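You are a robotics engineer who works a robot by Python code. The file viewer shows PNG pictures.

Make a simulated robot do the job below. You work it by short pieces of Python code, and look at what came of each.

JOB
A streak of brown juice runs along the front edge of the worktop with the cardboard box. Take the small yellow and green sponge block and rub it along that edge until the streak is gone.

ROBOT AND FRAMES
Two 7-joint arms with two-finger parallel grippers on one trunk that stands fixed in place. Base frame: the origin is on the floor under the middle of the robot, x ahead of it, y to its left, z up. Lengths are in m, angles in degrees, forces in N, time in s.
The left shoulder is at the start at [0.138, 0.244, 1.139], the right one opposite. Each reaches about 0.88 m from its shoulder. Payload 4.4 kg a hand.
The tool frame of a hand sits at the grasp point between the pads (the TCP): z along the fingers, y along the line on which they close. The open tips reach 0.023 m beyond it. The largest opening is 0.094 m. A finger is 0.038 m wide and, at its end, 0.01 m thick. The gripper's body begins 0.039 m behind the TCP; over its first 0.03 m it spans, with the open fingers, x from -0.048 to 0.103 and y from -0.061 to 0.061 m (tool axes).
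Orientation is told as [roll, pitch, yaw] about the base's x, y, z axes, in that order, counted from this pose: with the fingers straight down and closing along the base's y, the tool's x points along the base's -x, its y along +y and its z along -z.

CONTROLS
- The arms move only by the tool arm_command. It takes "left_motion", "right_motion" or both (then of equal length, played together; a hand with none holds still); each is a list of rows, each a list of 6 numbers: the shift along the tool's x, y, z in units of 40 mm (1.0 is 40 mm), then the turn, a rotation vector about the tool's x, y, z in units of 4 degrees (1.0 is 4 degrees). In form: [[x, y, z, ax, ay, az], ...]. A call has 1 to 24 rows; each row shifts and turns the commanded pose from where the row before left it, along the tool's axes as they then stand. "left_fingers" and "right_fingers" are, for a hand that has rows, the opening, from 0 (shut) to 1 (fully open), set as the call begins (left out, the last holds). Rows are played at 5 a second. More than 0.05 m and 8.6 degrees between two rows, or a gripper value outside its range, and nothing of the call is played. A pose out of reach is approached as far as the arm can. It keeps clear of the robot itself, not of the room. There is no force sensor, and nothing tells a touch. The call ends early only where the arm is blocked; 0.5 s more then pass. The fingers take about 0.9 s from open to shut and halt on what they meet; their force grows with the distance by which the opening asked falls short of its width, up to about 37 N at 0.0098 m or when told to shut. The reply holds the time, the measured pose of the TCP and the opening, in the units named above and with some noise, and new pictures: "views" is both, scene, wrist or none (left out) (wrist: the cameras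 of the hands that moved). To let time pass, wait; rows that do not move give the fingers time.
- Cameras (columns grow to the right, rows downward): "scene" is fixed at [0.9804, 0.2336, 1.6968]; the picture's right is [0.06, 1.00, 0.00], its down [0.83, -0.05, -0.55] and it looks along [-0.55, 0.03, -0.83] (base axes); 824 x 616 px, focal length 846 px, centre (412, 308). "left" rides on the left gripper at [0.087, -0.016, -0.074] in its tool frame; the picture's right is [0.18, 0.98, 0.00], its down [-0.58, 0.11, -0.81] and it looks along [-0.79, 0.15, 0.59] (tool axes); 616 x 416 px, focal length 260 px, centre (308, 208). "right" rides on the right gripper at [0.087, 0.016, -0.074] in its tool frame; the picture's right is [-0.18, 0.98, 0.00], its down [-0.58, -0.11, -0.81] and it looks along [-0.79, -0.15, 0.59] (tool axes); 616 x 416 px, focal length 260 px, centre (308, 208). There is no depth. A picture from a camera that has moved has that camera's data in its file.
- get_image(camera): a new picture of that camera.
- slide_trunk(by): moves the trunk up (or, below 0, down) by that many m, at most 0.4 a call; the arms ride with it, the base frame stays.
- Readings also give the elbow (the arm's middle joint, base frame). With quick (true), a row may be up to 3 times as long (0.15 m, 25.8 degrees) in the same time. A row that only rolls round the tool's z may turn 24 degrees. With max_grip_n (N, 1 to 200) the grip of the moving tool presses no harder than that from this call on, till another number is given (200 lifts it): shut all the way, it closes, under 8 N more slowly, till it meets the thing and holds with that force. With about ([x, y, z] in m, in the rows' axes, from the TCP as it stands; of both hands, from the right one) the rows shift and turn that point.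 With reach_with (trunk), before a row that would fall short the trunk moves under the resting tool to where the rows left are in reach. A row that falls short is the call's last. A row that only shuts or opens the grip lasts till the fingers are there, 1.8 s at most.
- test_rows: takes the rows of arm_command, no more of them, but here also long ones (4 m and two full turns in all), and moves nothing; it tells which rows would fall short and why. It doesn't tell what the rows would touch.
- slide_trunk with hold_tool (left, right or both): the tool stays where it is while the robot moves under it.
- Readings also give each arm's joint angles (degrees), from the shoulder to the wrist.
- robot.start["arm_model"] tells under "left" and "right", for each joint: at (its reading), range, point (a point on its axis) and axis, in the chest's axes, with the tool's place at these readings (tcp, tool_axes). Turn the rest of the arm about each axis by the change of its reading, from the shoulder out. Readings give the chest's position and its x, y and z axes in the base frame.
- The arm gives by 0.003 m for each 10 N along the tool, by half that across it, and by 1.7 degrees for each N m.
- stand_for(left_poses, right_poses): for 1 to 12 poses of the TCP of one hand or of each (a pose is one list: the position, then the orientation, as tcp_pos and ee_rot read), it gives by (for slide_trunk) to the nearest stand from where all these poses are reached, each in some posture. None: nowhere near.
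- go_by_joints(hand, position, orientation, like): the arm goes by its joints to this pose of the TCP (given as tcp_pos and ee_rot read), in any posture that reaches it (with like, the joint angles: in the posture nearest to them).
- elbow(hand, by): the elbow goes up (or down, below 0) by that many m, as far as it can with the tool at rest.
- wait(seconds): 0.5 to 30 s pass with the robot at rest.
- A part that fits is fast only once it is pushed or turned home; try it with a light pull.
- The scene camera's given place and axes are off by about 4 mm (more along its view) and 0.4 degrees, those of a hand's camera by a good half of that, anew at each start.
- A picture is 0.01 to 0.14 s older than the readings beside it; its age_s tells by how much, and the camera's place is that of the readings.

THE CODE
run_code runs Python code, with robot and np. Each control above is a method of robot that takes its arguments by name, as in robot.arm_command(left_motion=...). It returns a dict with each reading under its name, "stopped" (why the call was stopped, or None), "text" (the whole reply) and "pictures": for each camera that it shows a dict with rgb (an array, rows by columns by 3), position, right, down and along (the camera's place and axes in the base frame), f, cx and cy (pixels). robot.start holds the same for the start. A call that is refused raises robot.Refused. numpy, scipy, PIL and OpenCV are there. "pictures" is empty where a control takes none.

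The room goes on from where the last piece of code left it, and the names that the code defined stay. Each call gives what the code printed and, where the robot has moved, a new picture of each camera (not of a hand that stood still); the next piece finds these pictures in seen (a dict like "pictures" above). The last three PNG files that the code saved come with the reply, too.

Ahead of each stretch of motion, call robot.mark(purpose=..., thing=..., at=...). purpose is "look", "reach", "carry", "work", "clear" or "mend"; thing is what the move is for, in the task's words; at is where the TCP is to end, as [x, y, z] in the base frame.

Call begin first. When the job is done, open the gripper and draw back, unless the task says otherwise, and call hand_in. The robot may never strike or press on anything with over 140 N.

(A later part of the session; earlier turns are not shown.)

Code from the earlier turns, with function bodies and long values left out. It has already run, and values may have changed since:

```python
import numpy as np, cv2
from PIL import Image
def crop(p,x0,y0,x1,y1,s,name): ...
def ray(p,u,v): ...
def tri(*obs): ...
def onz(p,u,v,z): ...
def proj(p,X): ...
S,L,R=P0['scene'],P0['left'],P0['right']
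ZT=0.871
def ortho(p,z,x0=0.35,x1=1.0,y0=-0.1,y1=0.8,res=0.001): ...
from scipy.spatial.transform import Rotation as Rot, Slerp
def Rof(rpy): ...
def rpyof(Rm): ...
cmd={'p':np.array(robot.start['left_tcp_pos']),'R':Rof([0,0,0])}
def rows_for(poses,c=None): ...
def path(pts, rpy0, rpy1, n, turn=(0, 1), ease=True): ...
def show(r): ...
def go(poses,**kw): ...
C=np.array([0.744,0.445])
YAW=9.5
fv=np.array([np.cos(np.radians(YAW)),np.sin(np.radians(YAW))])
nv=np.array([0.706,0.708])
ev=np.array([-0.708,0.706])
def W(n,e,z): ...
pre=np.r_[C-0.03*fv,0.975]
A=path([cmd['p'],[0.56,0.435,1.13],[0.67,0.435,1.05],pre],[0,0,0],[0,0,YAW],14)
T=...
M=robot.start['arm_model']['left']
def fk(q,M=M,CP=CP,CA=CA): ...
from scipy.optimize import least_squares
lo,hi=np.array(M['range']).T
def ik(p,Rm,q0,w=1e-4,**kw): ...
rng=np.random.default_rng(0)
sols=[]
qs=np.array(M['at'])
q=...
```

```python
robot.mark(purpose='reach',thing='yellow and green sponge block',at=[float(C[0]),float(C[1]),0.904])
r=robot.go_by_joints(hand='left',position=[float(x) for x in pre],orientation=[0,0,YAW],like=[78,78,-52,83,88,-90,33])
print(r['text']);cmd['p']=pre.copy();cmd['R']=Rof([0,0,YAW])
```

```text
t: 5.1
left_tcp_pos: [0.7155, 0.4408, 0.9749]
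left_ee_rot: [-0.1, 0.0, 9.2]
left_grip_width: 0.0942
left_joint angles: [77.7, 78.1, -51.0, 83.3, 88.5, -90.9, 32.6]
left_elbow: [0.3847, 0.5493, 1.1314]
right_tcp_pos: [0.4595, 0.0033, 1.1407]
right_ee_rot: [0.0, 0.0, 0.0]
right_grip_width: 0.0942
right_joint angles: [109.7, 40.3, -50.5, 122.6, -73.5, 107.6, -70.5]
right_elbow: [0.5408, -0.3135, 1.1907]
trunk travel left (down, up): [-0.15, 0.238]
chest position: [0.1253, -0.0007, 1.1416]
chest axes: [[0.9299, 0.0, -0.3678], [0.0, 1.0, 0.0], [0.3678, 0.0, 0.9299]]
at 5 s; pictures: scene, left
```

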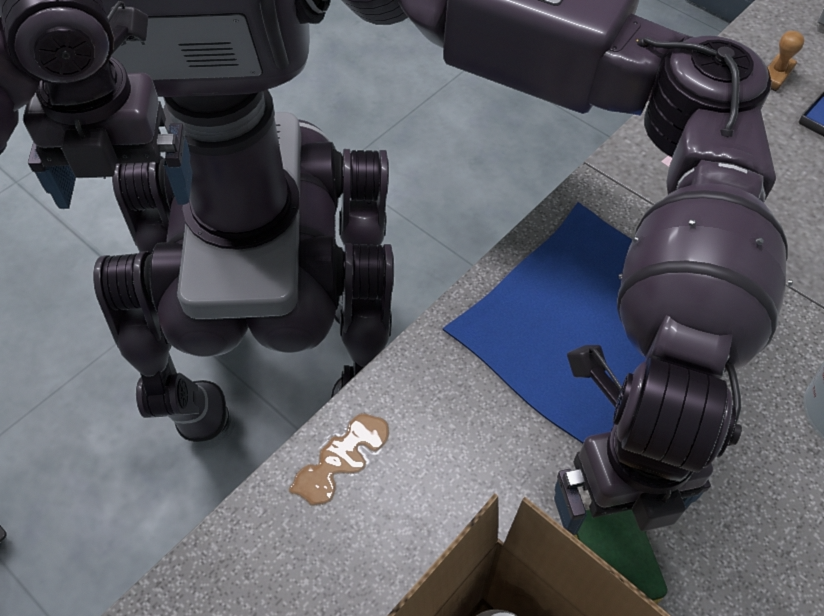

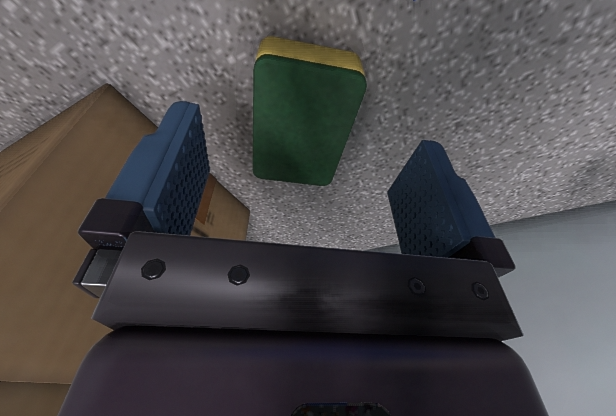

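```python
L1=seen['left'];S1=seen['scene']
print({a:b for a,b in L1.items() if a!='rgb'})
crop(L1,230,20,390,200,6,'a.png')
def greenmask(im):
    im=im.astype(int);return ((im[...,1]>im[...,0]+15)&(im[...,1]>im[...,2]+8)).astype('u1')
for z in (0.897,0.899,0.901,0.903):
    for nm,p in (('L0',L),('L1',L1)):
        o=ortho(p,z,0.66,0.84,0.37,0.53,0.0004);m=greenmask(o)
        c=max(cv2.findContours(m,cv2.RETR_EXTERNAL,cv2.CHAIN_APPROX_NONE)[0],key=cv2.contourArea)
        (cu,cv),(w,h),a=cv2.minAreaRect(c)
        print(z,nm,round(0.84-cv*0.0004,4),round(0.53-cu*0.0004,4),round(w*0.0004,4),round(h*0.0004,4),round(a,1))
print('box corner',tri((L,224.5,198),(R,504,166),(L1,108,84)))
print('box far corner',tri((L,272.5,229),(L1,249,207)))
Image.fromarray(ortho(L1,0.9,0.66,0.84,0.37,0.53,0.0002)).save('b.png')
```

```text
{'position': array([0.632 , 0.4103, 1.0486]), 'right': array([-0.3402,  0.9404, -0.0029]), 'down': array([0.557 , 0.204 , 0.8051]), 'along': array([ 0.7577,  0.2721, -0.5932]), 'f': 260.4, 'cx': 308.0, 'cy': 208.0, 'age_s': 0.05}
0.897 L0 0.7476 0.4448 0.0984 0.0641 80.2
0.897 L1 0.7453 0.4454 0.0993 0.0666 80.3
0.899 L0 0.7449 0.4445 0.098 0.0637 80.3
0.899 L1 0.7437 0.4449 0.0977 0.0658 80.4
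0.901 L0 0.7421 0.4444 0.0972 0.0633 80.3
0.901 L1 0.7423 0.4445 0.0965 0.0648 80.0
0.903 L0 0.7393 0.4443 0.0966 0.063 80.1
0.903 L1 0.7408 0.444 0.0952 0.0639 80.1
box corner (array([0.7687, 0.3114, 0.8722]), [0.0006, 0.0007, 0.0003])
box far corner (array([0.8696, 0.4274, 0.8789]), [0.0005, 0.0005])
at 5 s; pictures: a.png, b.png
```

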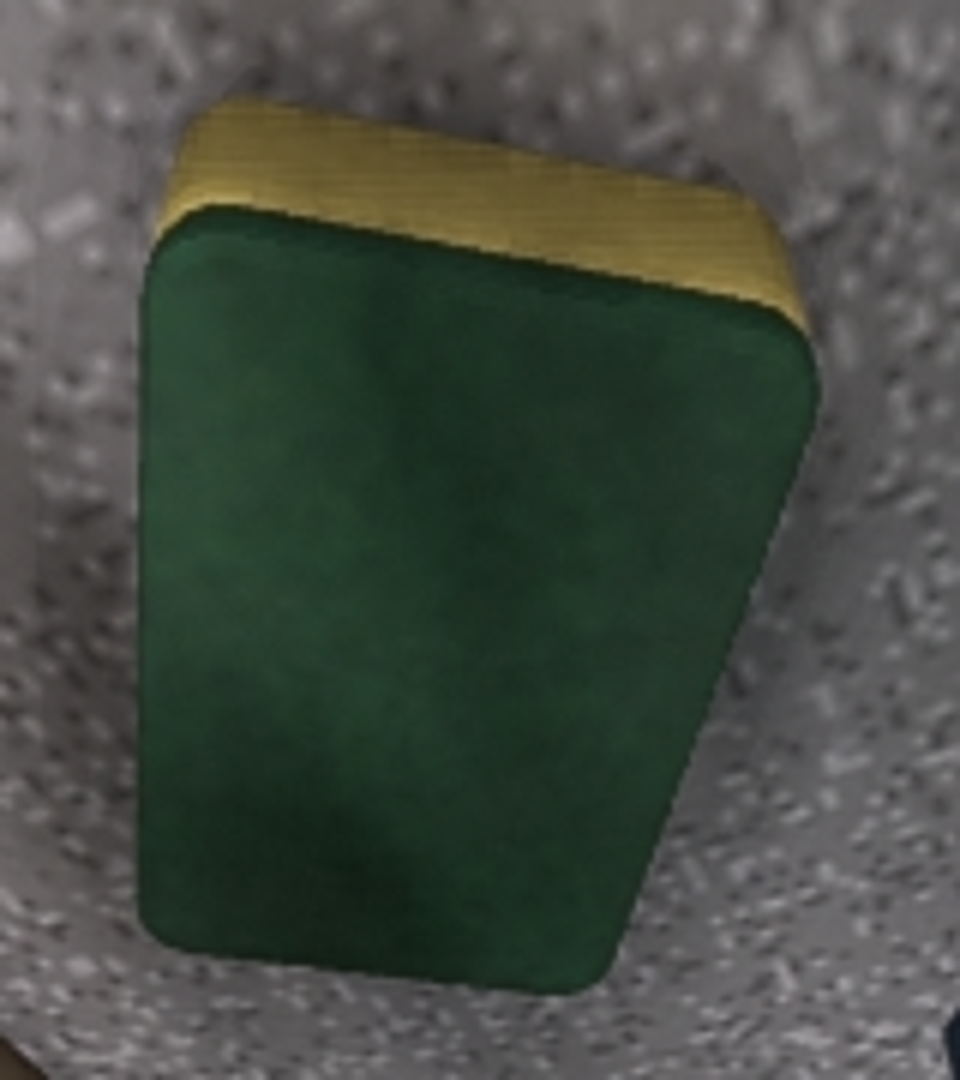

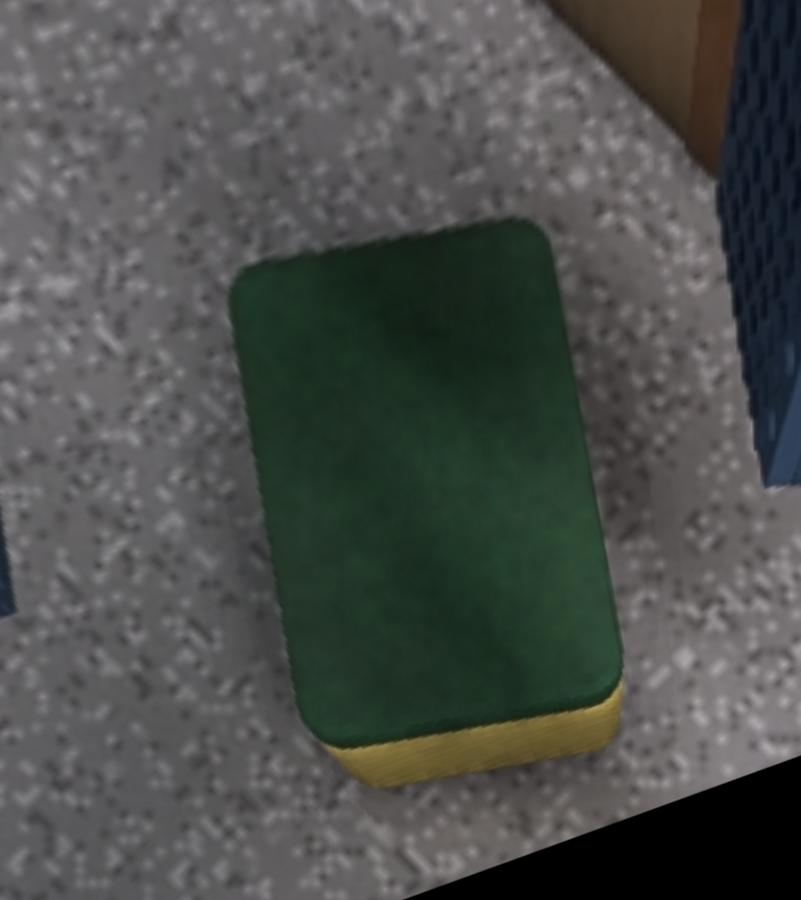

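```python
C=np.array([0.7425,0.4445]);YAW=9.8;ZG=0.904
G=np.r_[C,ZG]
robot.mark(purpose='reach',thing='yellow and green sponge block',at=[float(x) for x in G])
r=go(path([cmd['p'],np.r_[C-0.003*fv,0.955],G],[0,0,9.5],[0,0,YAW],6),views='wrist')
Lpre=r['pictures']['left']
r=go([(G,Rof([0,0,YAW]))],left_fingers=0.0,max_grip_n=25)
```

```text
{'stopped': None, 't': 6.7, 'left_tcp_pos': [0.7433, 0.4453, 0.9035], 'left_ee_rot': [-0.1, 0.3, 9.9], 'left_grip_width': 0.0942, 'left_joint angles': [75.2, 71.0, -52.7, 73.7, 84.1, -85.9, 28.7], 'left_elbow': [0.4077, 0.5268, 1.0955], 'chest position': [0.1253, -0.0007, 1.1416]}
cmd [0.7425 0.4445 0.904 ] [0.  0.  9.8]
{'stopped': None, 't': 10.1, 'left_tcp_pos': [0.7434, 0.444, 0.904], 'left_ee_rot': [-0.3, -0.1, 9.8], 'left_grip_width': 0.0317, 'left_joint angles': [75.2, 71.0, -52.6, 73.9, 84.1, -85.9, 28.7], 'left_elbow': [0.4077, 0.5268, 1.0955], 'chest position': [0.125, -0.0008, 1.1417]}
cmd [0.7425 0.4445 0.904 ] [0.  0.  9.8]
at 10 s; pictures: scene, left
```

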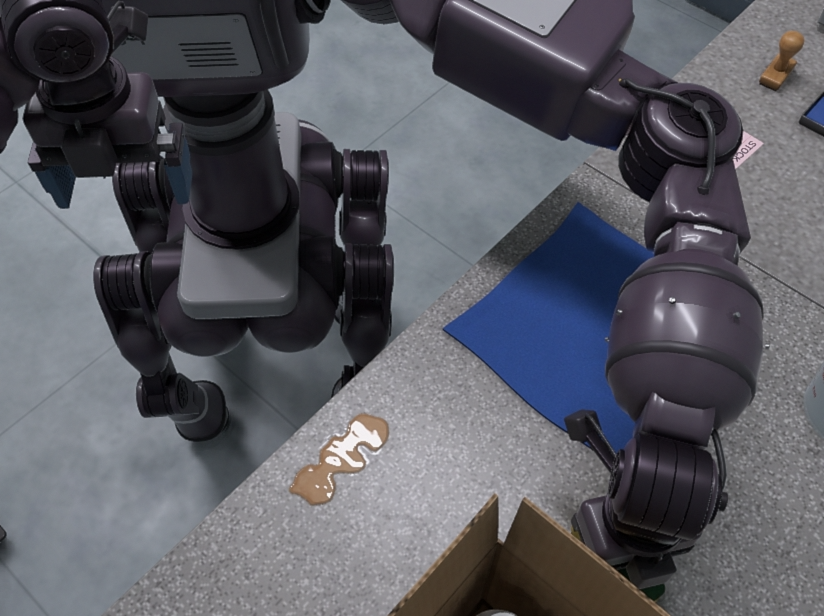

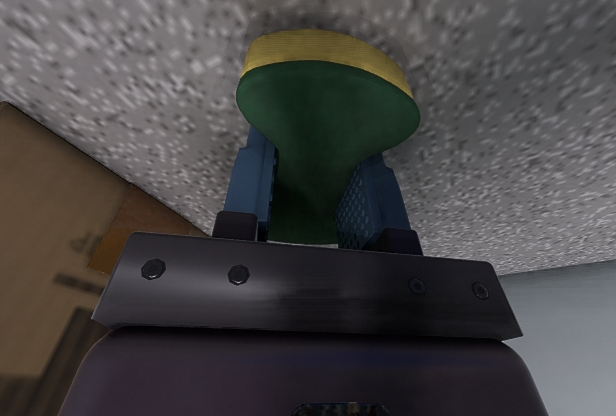

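```python
L2=seen['left']
NS=0.567
H=W(NS,-0.200,0.922)
robot.mark(purpose='carry',thing='yellow and green sponge block',at=[float(x) for x in H])
B=path([G,np.r_[C-0.005*nv,0.975],W(0.62,-0.195,0.965),H],[0,0,YAW],[0,0,45],13,turn=(0.12,0.9))
rows=rows_for(B);print(np.abs(np.array(rows)).max(0));t=robot.test_rows(left_motion=rows)['text'];print(t)
if 'every row' in t: r=go(B,max_grip_n=15)
```

```text
[0.71884943 0.34321808 0.36528765 0.         0.         1.10970996]
every row is in reach
{'stopped': None, 't': 13.2, 'left_tcp_pos': [0.5417, 0.2595, 0.9214], 'left_ee_rot': [0.1, 0.0, 44.9], 'left_grip_width': 0.0316, 'left_joint angles': [69.5, 78.3, -52.5, 126.9, 82.2, -86.8, 109.6], 'left_elbow': [0.3658, 0.5572, 1.1092], 'chest position': [0.1251, -0.0013, 1.1424]}
cmd [0.5419 0.2602 0.922 ] [ 0.  0. 45.]
at 13 s; pictures: scene, left
```

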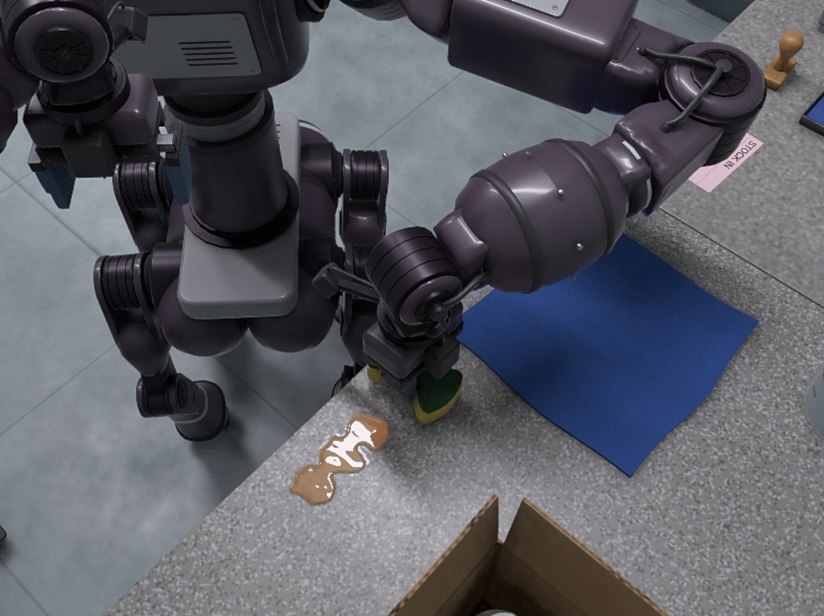

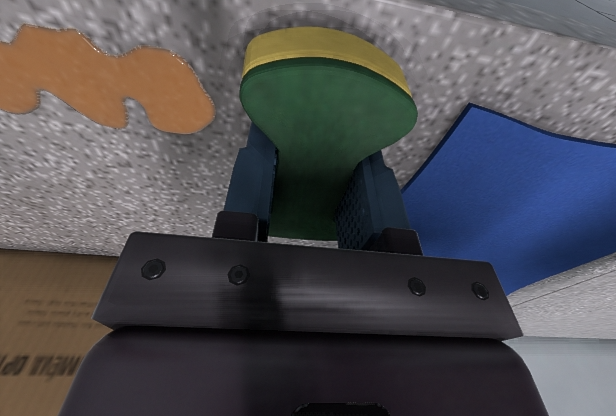

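```python
L3=seen['left'];S3=seen['scene']
crop(S3,340,330,480,440,8,'a.png')
Image.fromarray(np.vstack([L2['rgb'][0:260,200:460],L3['rgb'][0:260,200:460]])).resize((780,1560),Image.BICUBIC).save('b.png')
def jm(im):
    im=im.astype(int);return ((im[...,0]>im[...,2]+45)&(im[...,0]>im[...,1]+22))
# table height from agreement of the streak between the wrist views
for z in np.arange(0.865,0.878,0.001):
    a=ortho(L3,z,0.55,0.63,0.17,0.25,0.0004);b=ortho(R,z,0.55,0.63,0.17,0.25,0.0004)
    ma,mb=jm(a),jm(b);print(round(z,3),round((ma&mb).sum()/(ma|mb).sum(),3))
# texture agreement between left camera views
def ncc(a,b):
    a=cv2.GaussianBlur(a.mean(2),(0,0),1.5);b=cv2.GaussianBlur(b.mean(2),(0,0),1.5)
    a=a-cv2.GaussianBlur(a,(0,0),8);b=b-cv2.GaussianBlur(b,(0,0),8);return (a*b).sum()/np.sqrt((a*a).sum()*(b*b).sum())
for z in np.arange(0.865,0.878,0.001):
    print(round(z,3),round(ncc(ortho(L1,z,0.72,0.77,0.35,0.39,0.0004),ortho(L2,z,0.72,0.77,0.35,0.39,0.0004)),3),round(ncc(ortho(L1,z,0.70,0.75,0.49,0.54,0.0004),ortho(L2,z,0.70,0.75,0.49,0.54,0.0004)),3),round(ncc(ortho(L,z,0.61,0.66,0.24,0.27,0.0004),ortho(L3,z,0.61,0.66,0.24,0.27,0.0004)),3))
Image.fromarray(ortho(L3,ZT,0.45,0.75,0.05,0.35,0.0004)).save('c.png')
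```

```text
0.865 0.819
0.866 0.833
0.867 0.847
0.868 0.862
0.869 0.876
0.87 0.89
0.871 0.904
0.872 0.916
0.873 0.927
0.874 0.936
0.875 0.939
0.876 0.937
0.877 0.929
0.878 0.91
0.865 0.203 -0.034 -0.033
0.866 0.277 0.017 -0.03
0.867 0.386 0.095 -0.028
0.868 0.496 0.195 0.003
0.869 0.588 0.311 0.046
0.87 0.675 0.45 0.055
0.871 0.754 0.599 -0.008
0.872 0.813 0.73 -0.107
0.873 0.851 0.838 -0.138
0.874 0.855 0.888 -0.059
0.875 0.828 0.862 0.043
0.876 0.778 0.768 0.079
0.877 0.705 0.622 0.037
0.878 0.604 0.464 -0.026
at 13 s; pictures: a.png, b.png, c.png
```

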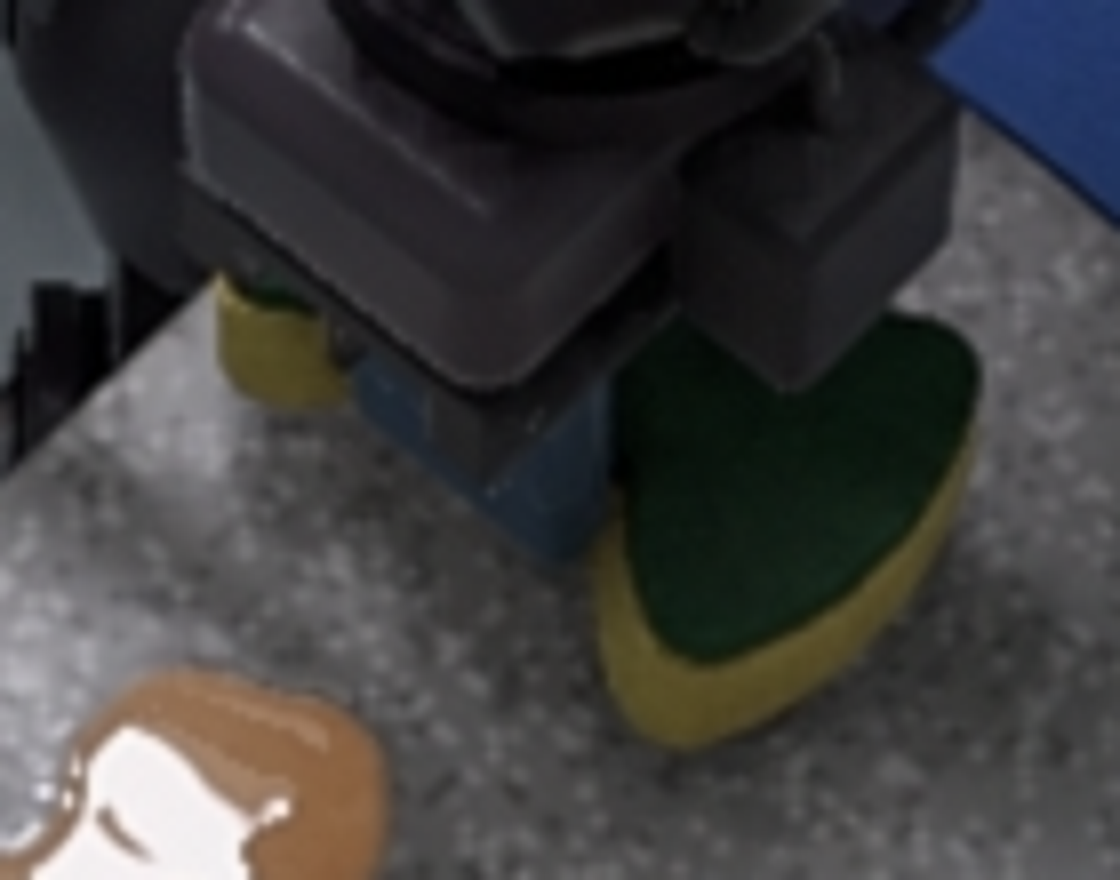

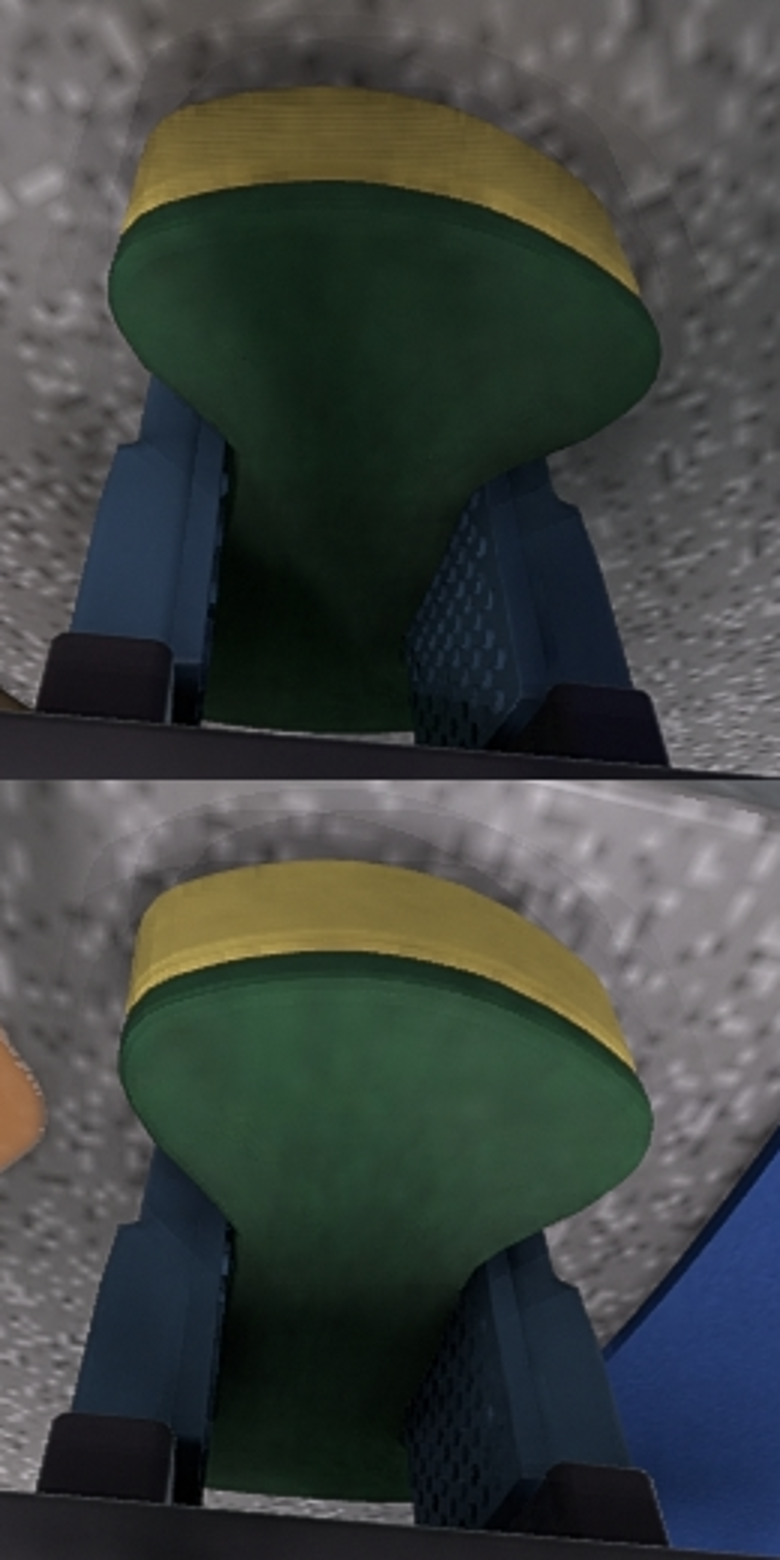

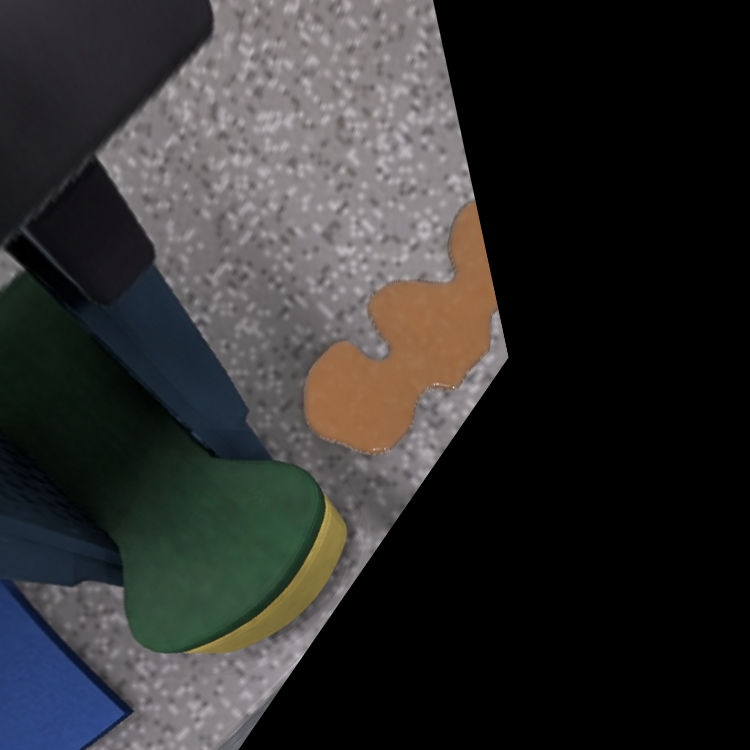

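```python
ZW=0.901;RW=Rof([0,0,45])
E0,E1=-0.205,-0.405
robot.mark(purpose='work',thing='streak of brown juice',at=[float(x) for x in W(NS,E1,ZW)])
D=[(W(NS,-0.200,0.913),RW),(W(NS,-0.201,0.905),RW),(W(NS,E0,ZW),RW)]
st=path([W(NS,E0,ZW),W(NS,E1,ZW)],[0,0,45],[0,0,45],14)
t=robot.test_rows(left_motion=rows_for(D+st))['text'];print(t)
if 'every row' in t: r=go(D+st)
```

```text
every row is in reach
{'stopped': None, 't': 17.0, 'left_tcp_pos': [0.6864, 0.1156, 0.9025], 'left_ee_rot': [0.1, 0.0, 44.9], 'left_grip_width': 0.0318, 'left_joint angles': [84.4, 47.9, -59.2, 94.0, 76.0, -93.2, 106.5], 'left_elbow': [0.4968, 0.4033, 1.0539], 'chest position': [0.1236, 0.0006, 1.1425]}
cmd [0.687  0.1155 0.901 ] [ 0.  0. 45.]
at 17 s; pictures: scene, left
```

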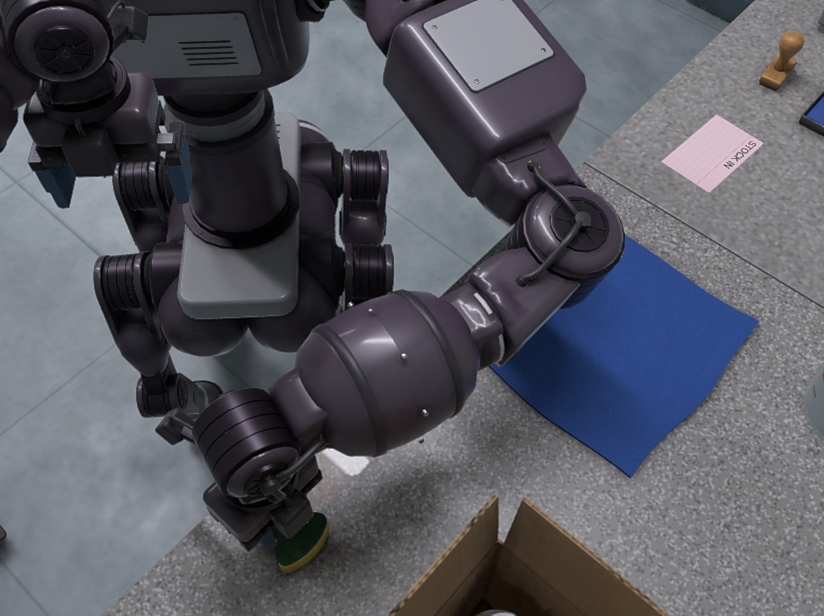

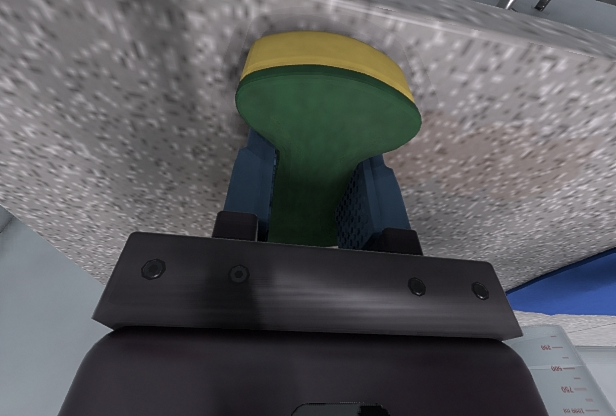

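```python
ZT=0.8735
def orthoNE(p,z=ZT,n0=0.48,n1=0.68,e0=-0.52,e1=-0.12,res=0.0004):
    ns=np.arange(n1,n0,-res);es=np.arange(e1,e0,-res)
    N,E=np.meshgrid(ns,es,indexing='ij');Q=np.stack([N*nv[0]+E*ev[0],N*nv[1]+E*ev[1],np.full_like(N,z)],-1)-p['position']
    d=Q@p['along'];u=p['cx']+p['f']*(Q@p['right'])/d;v=p['cy']+p['f']*(Q@p['down'])/d
    u[d<=0]=-1
    return cv2.remap(p['rgb'],(u-0.5).astype('f4'),(v-0.5).astype('f4'),cv2.INTER_LINEAR)
def chroma(im,s=4,g=900):
    f=cv2.GaussianBlur(im.astype('f4'),(0,0),s);c=(f[...,0]-f[...,2])/(f.sum(2)/3+5)
    return np.repeat(np.clip(80+c*g,0,255).astype('u1')[...,None],3,2)
def sheet(ps,name):
    rows=[]
    for p in ps:
        o=orthoNE(p);rows.append(np.hstack([o,chroma(o)]))
    im=np.vstack(rows);Image.fromarray(im).resize((int(im.shape[1]*.75),int(im.shape[0]*.75))).save(name)
L4=seen['left'];R4=robot.get_image(camera='right')['pictures']['right']
sheet([L3,L4,R4],'a.png')
```

```text
at 17 s; pictures: a.png
```

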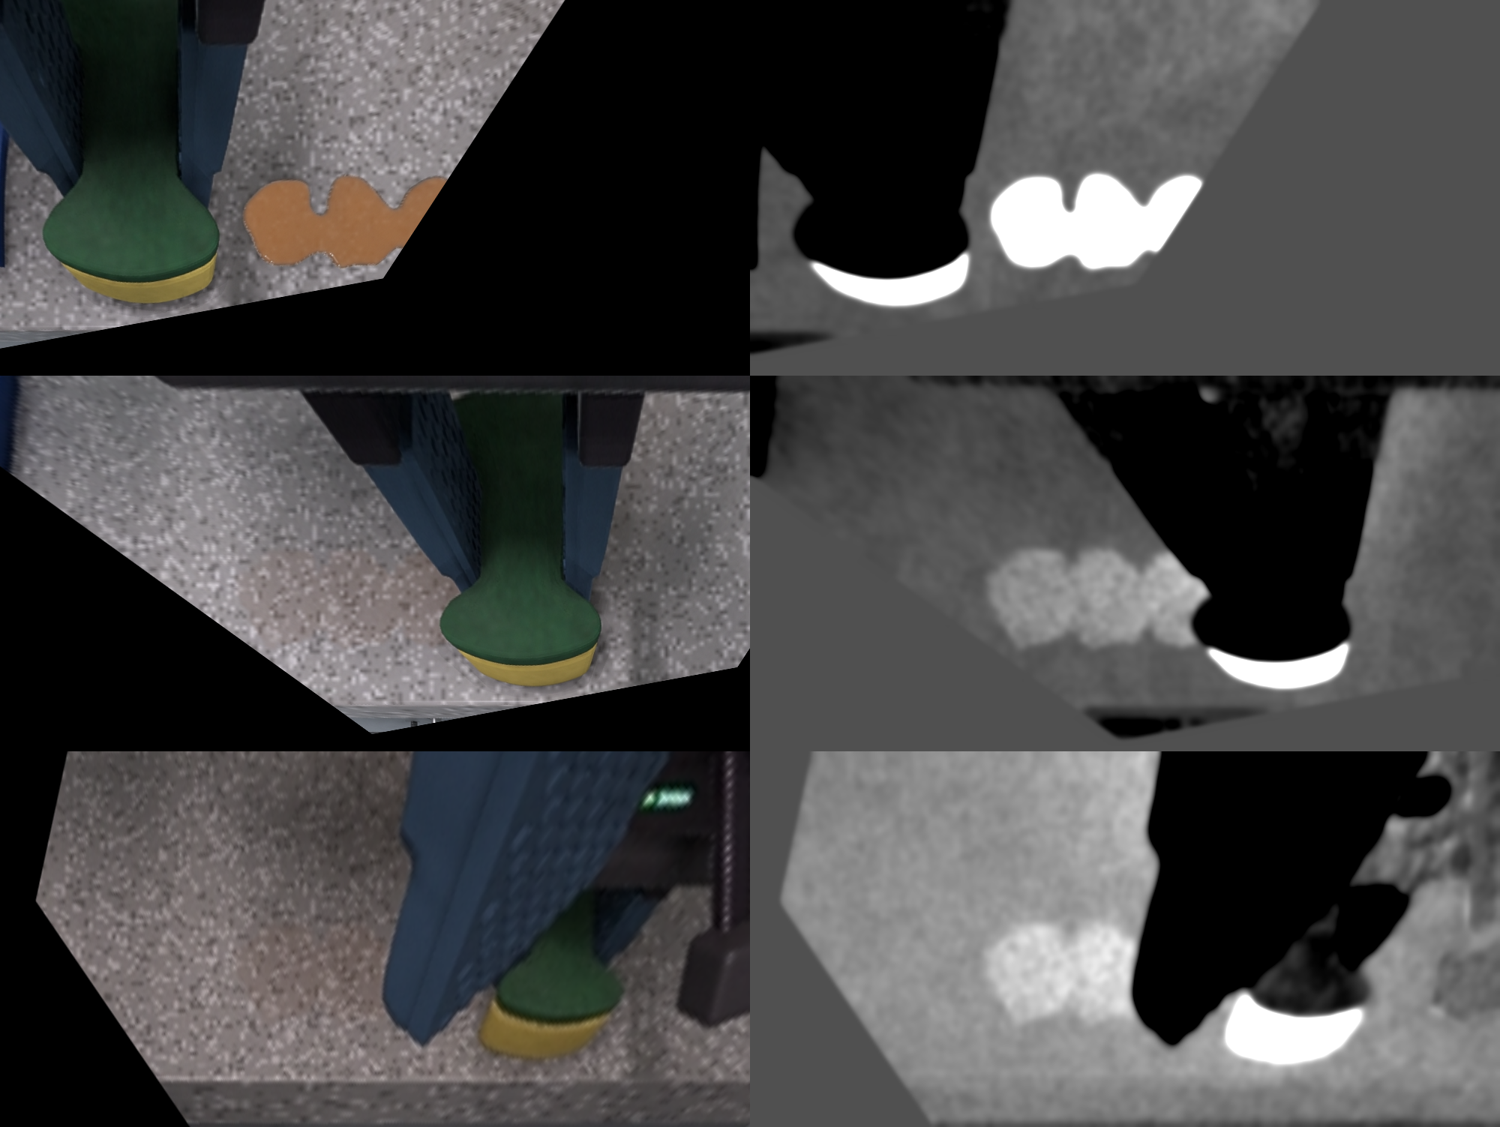

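```python
robot.mark(purpose='work',thing='streak of brown juice',at=[float(x) for x in W(NS,E0,ZW)])
r=go(path([cmd['p'],W(NS,E0,ZW)],[0,0,45],[0,0,45],14),views='both')
L5,S5=r['pictures']['left'],r['pictures']['scene'];R5=robot.get_image(camera='right')['pictures']['right']
sheet([L5,S5,R5],'a.png')
```

```text
{'stopped': None, 't': 20.2, 'left_tcp_pos': [0.5466, 0.2565, 0.9026], 'left_ee_rot': [0.1, 0.0, 44.8], 'left_grip_width': 0.0318, 'left_joint angles': [68.1, 76.4, -53.3, 125.6, 79.4, -86.0, 109.4], 'left_elbow': [0.3698, 0.555, 1.0958], 'chest position': [0.1255, -0.0008, 1.1419]}
cmd [0.5454 0.2567 0.901 ] [ 0.  0. 45.]
at 20 s; pictures: scene, left, a.png
```

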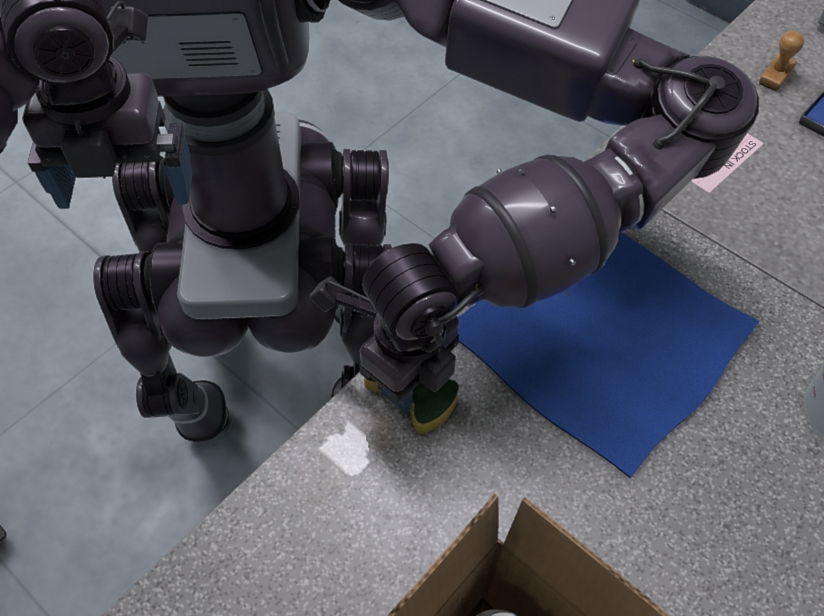

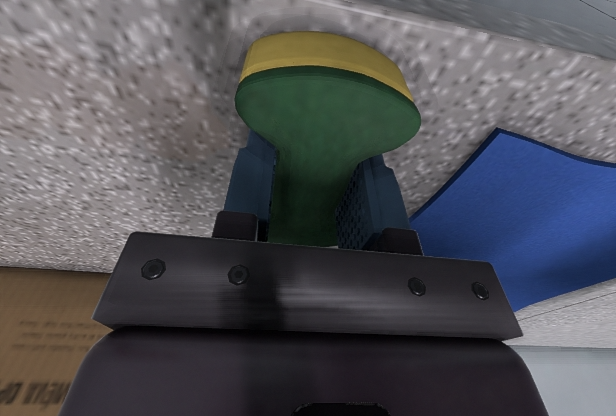

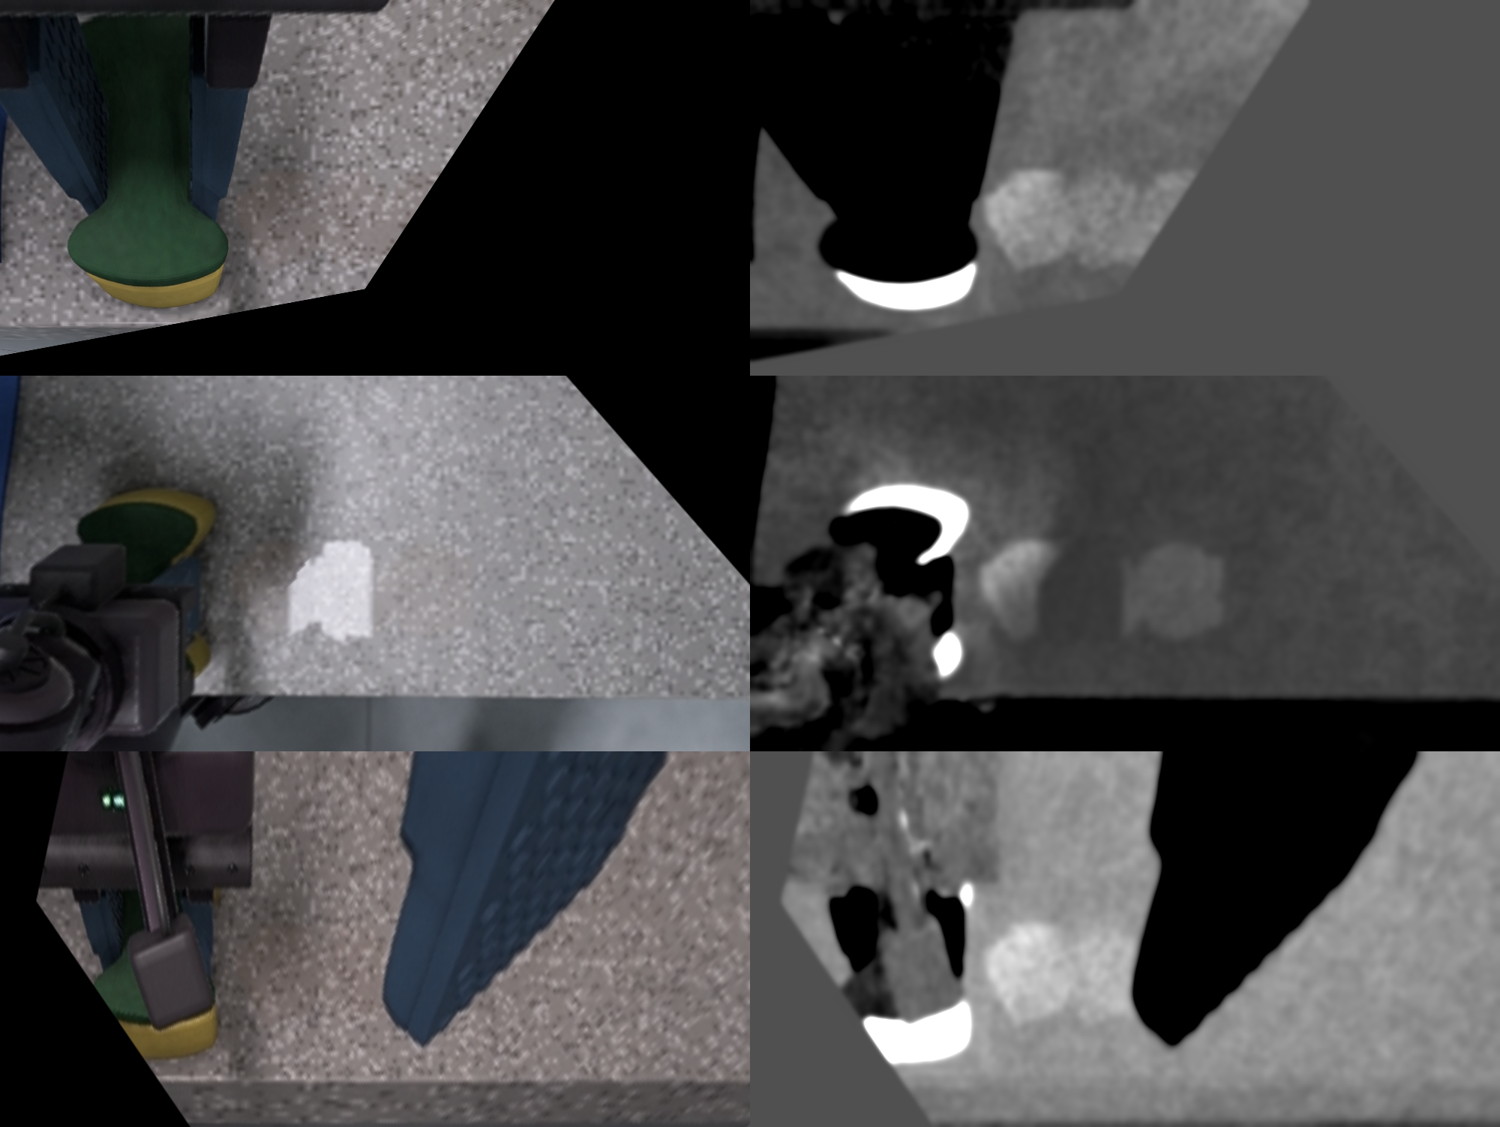

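```python
ZW=0.900
robot.mark(purpose='work',thing='streak of brown juice',at=[float(x) for x in W(NS,E0,ZW)])
a=path([W(NS,E0,ZW),W(NS,-0.410,ZW)],[0,0,45],[0,0,45],12);b=path([W(NS,-0.410,ZW),W(NS,E0,ZW)],[0,0,45],[0,0,45],12)
r=go(a+b,views='both')
L6,S6=r['pictures']['left'],r['pictures']['scene'];R6=robot.get_image(camera='right')['pictures']['right']
sheet([L6,S6,R6],'a.png')
```

```text
{'stopped': None, 't': 25.4, 'left_tcp_pos': [0.5459, 0.2557, 0.9009], 'left_ee_rot': [-0.2, -0.1, 45.0], 'left_grip_width': 0.0318, 'left_joint angles': [67.5, 76.1, -52.6, 125.6, 79.1, -86.2, 109.5], 'left_elbow': [0.3722, 0.5558, 1.0909], 'chest position': [0.1254, -0.0008, 1.1416]}
cmd [0.5454 0.2567 0.9   ] [ 0.  0. 45.]
at 25 s; pictures: scene, a.png
```

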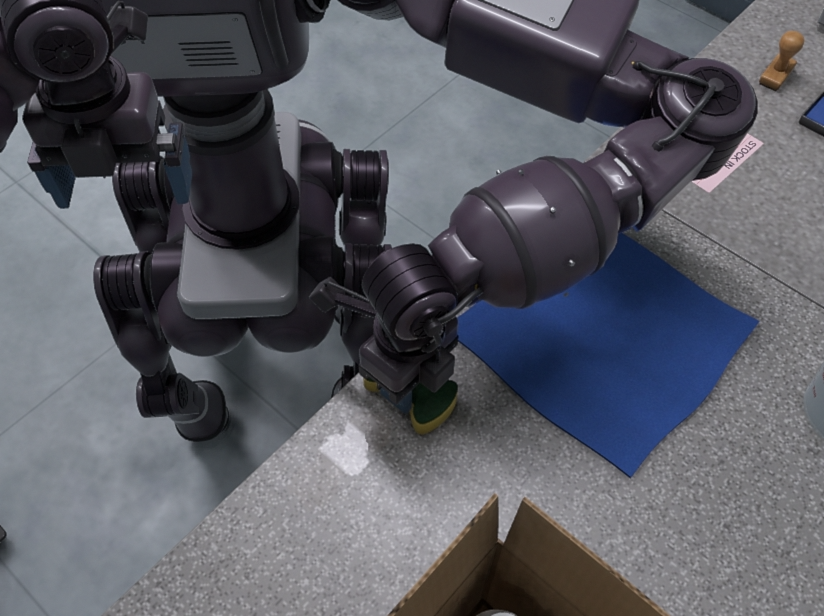

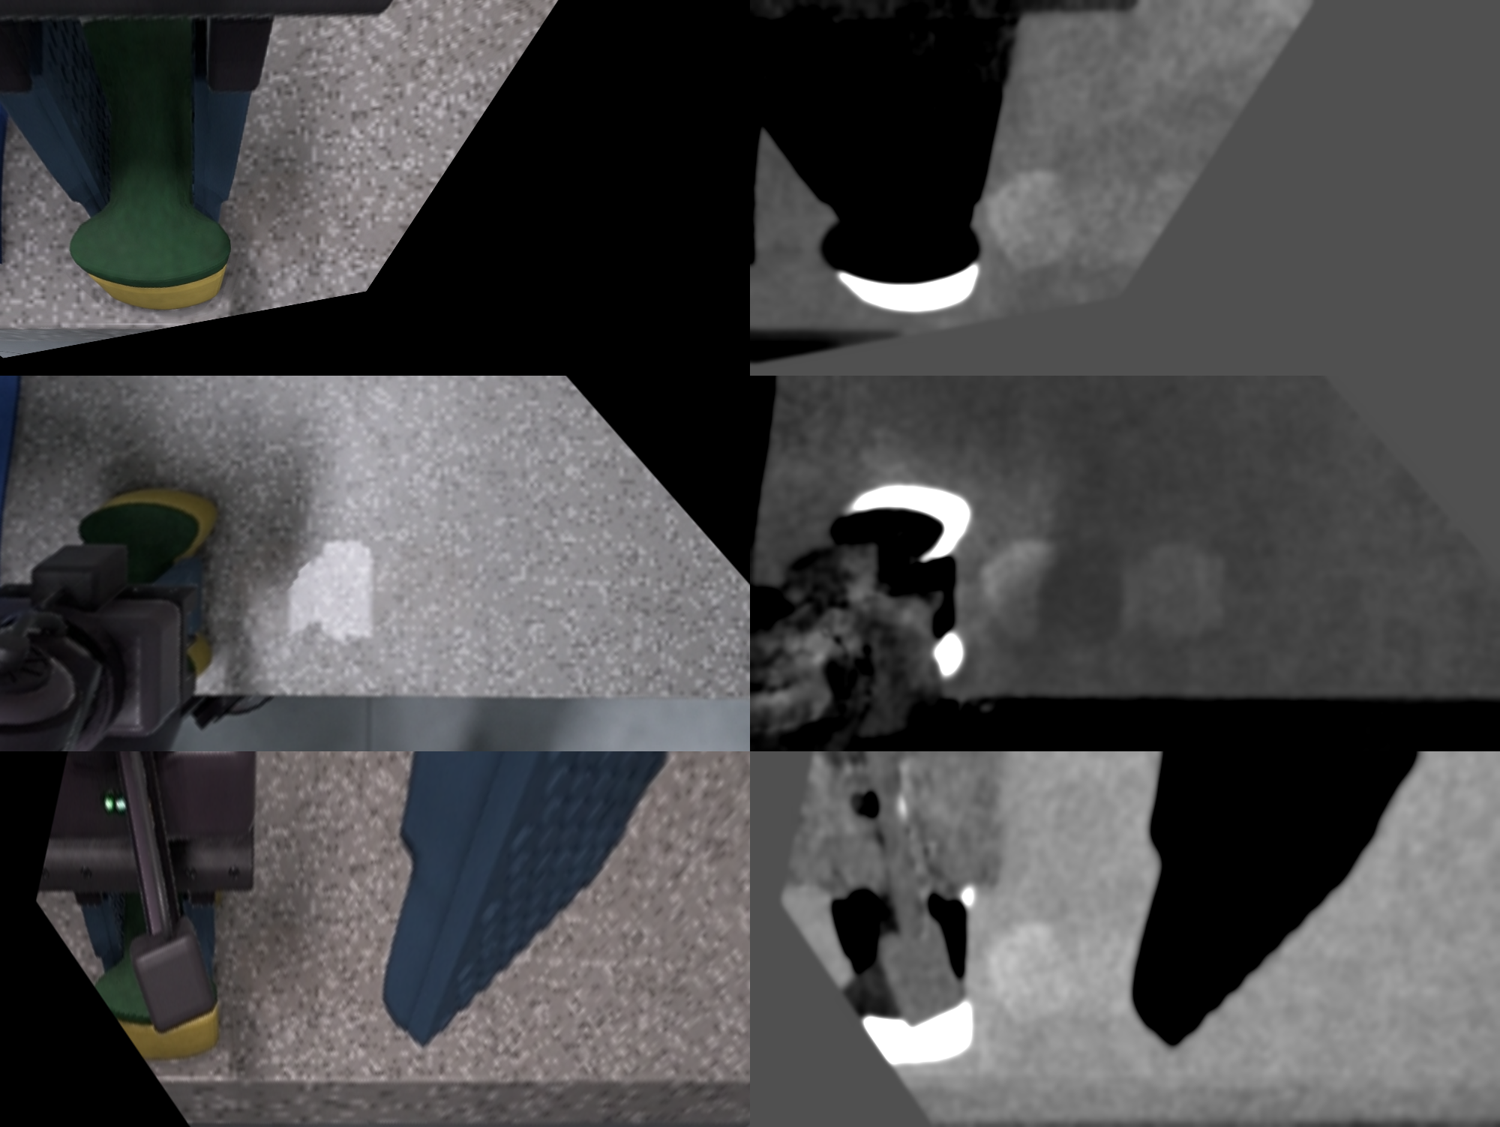

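```python
def meas(p):
    o=orthoNE(p).astype(float)
    def box(n0,n1,e0,e1):
        q=o[int((0.68-n1)/0.0004):int((0.68-n0)/0.0004),int((-0.12-e1)/0.0004):int((-0.12-e0)/0.0004)].reshape(-1,3).mean(0);return q
    ch=lambda q:(q[0]-q[2])/q.mean()
    out=[]
    for e in (-0.27,-0.305,-0.35):
        i=box(0.553,0.58,e-0.008,e+0.008);a=(box(0.597,0.607,e-0.008,e+0.008)+box(0.525,0.535,e-0.008,e+0.008))/2
        out.append((round(float(ch(i)-ch(a)),4),round(float(i.mean()-a.mean()),1)))
    return out
robot.mark(purpose='work',thing='streak of brown juice',at=[float(x) for x in W(NS,E0,ZW)])
r=go(a+b,views='both',max_grip_n=25)
L7,S7=r['pictures']['left'],r['pictures']['scene'];R7=robot.get_image(camera='right')['pictures']['right']
for p in (S5,S6,S7): print('S',meas(p))
for p in (R4,R5,R6,R7): print('R',meas(p)[:2])
sheet([L7,S7,R7],'a.png')
```

```text
{'stopped': None, 't': 30.6, 'left_tcp_pos': [0.5457, 0.2561, 0.9012], 'left_ee_rot': [-0.4, -0.1, 44.9], 'left_grip_width': 0.0275, 'left_joint angles': [68.1, 76.6, -53.4, 125.8, 79.3, -85.4, 109.6], 'left_elbow': [0.3692, 0.5537, 1.0942], 'chest position': [0.1258, -0.0009, 1.1415]}
cmd [0.5454 0.2567 0.9   ] [ 0.  0. 45.]
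S [(0.0239, 9.5), (-0.0045, 55.2), (0.0266, -1.7)]
S [(0.0104, 6.0), (-0.0092, 44.2), (0.0137, -0.6)]
S [(-0.0008, 4.5), (-0.0082, 30.1), (0.0076, 0.3)]
R [(0.0664, -7.1), (0.0788, -6.5)]
R [(0.0645, -13.2), (0.0435, -11.2)]
R [(0.0344, -13.8), (0.0215, -10.2)]
R [(0.0144, -13.4), (0.0105, -8.2)]
at 31 s; pictures: scene, left, a.png
```

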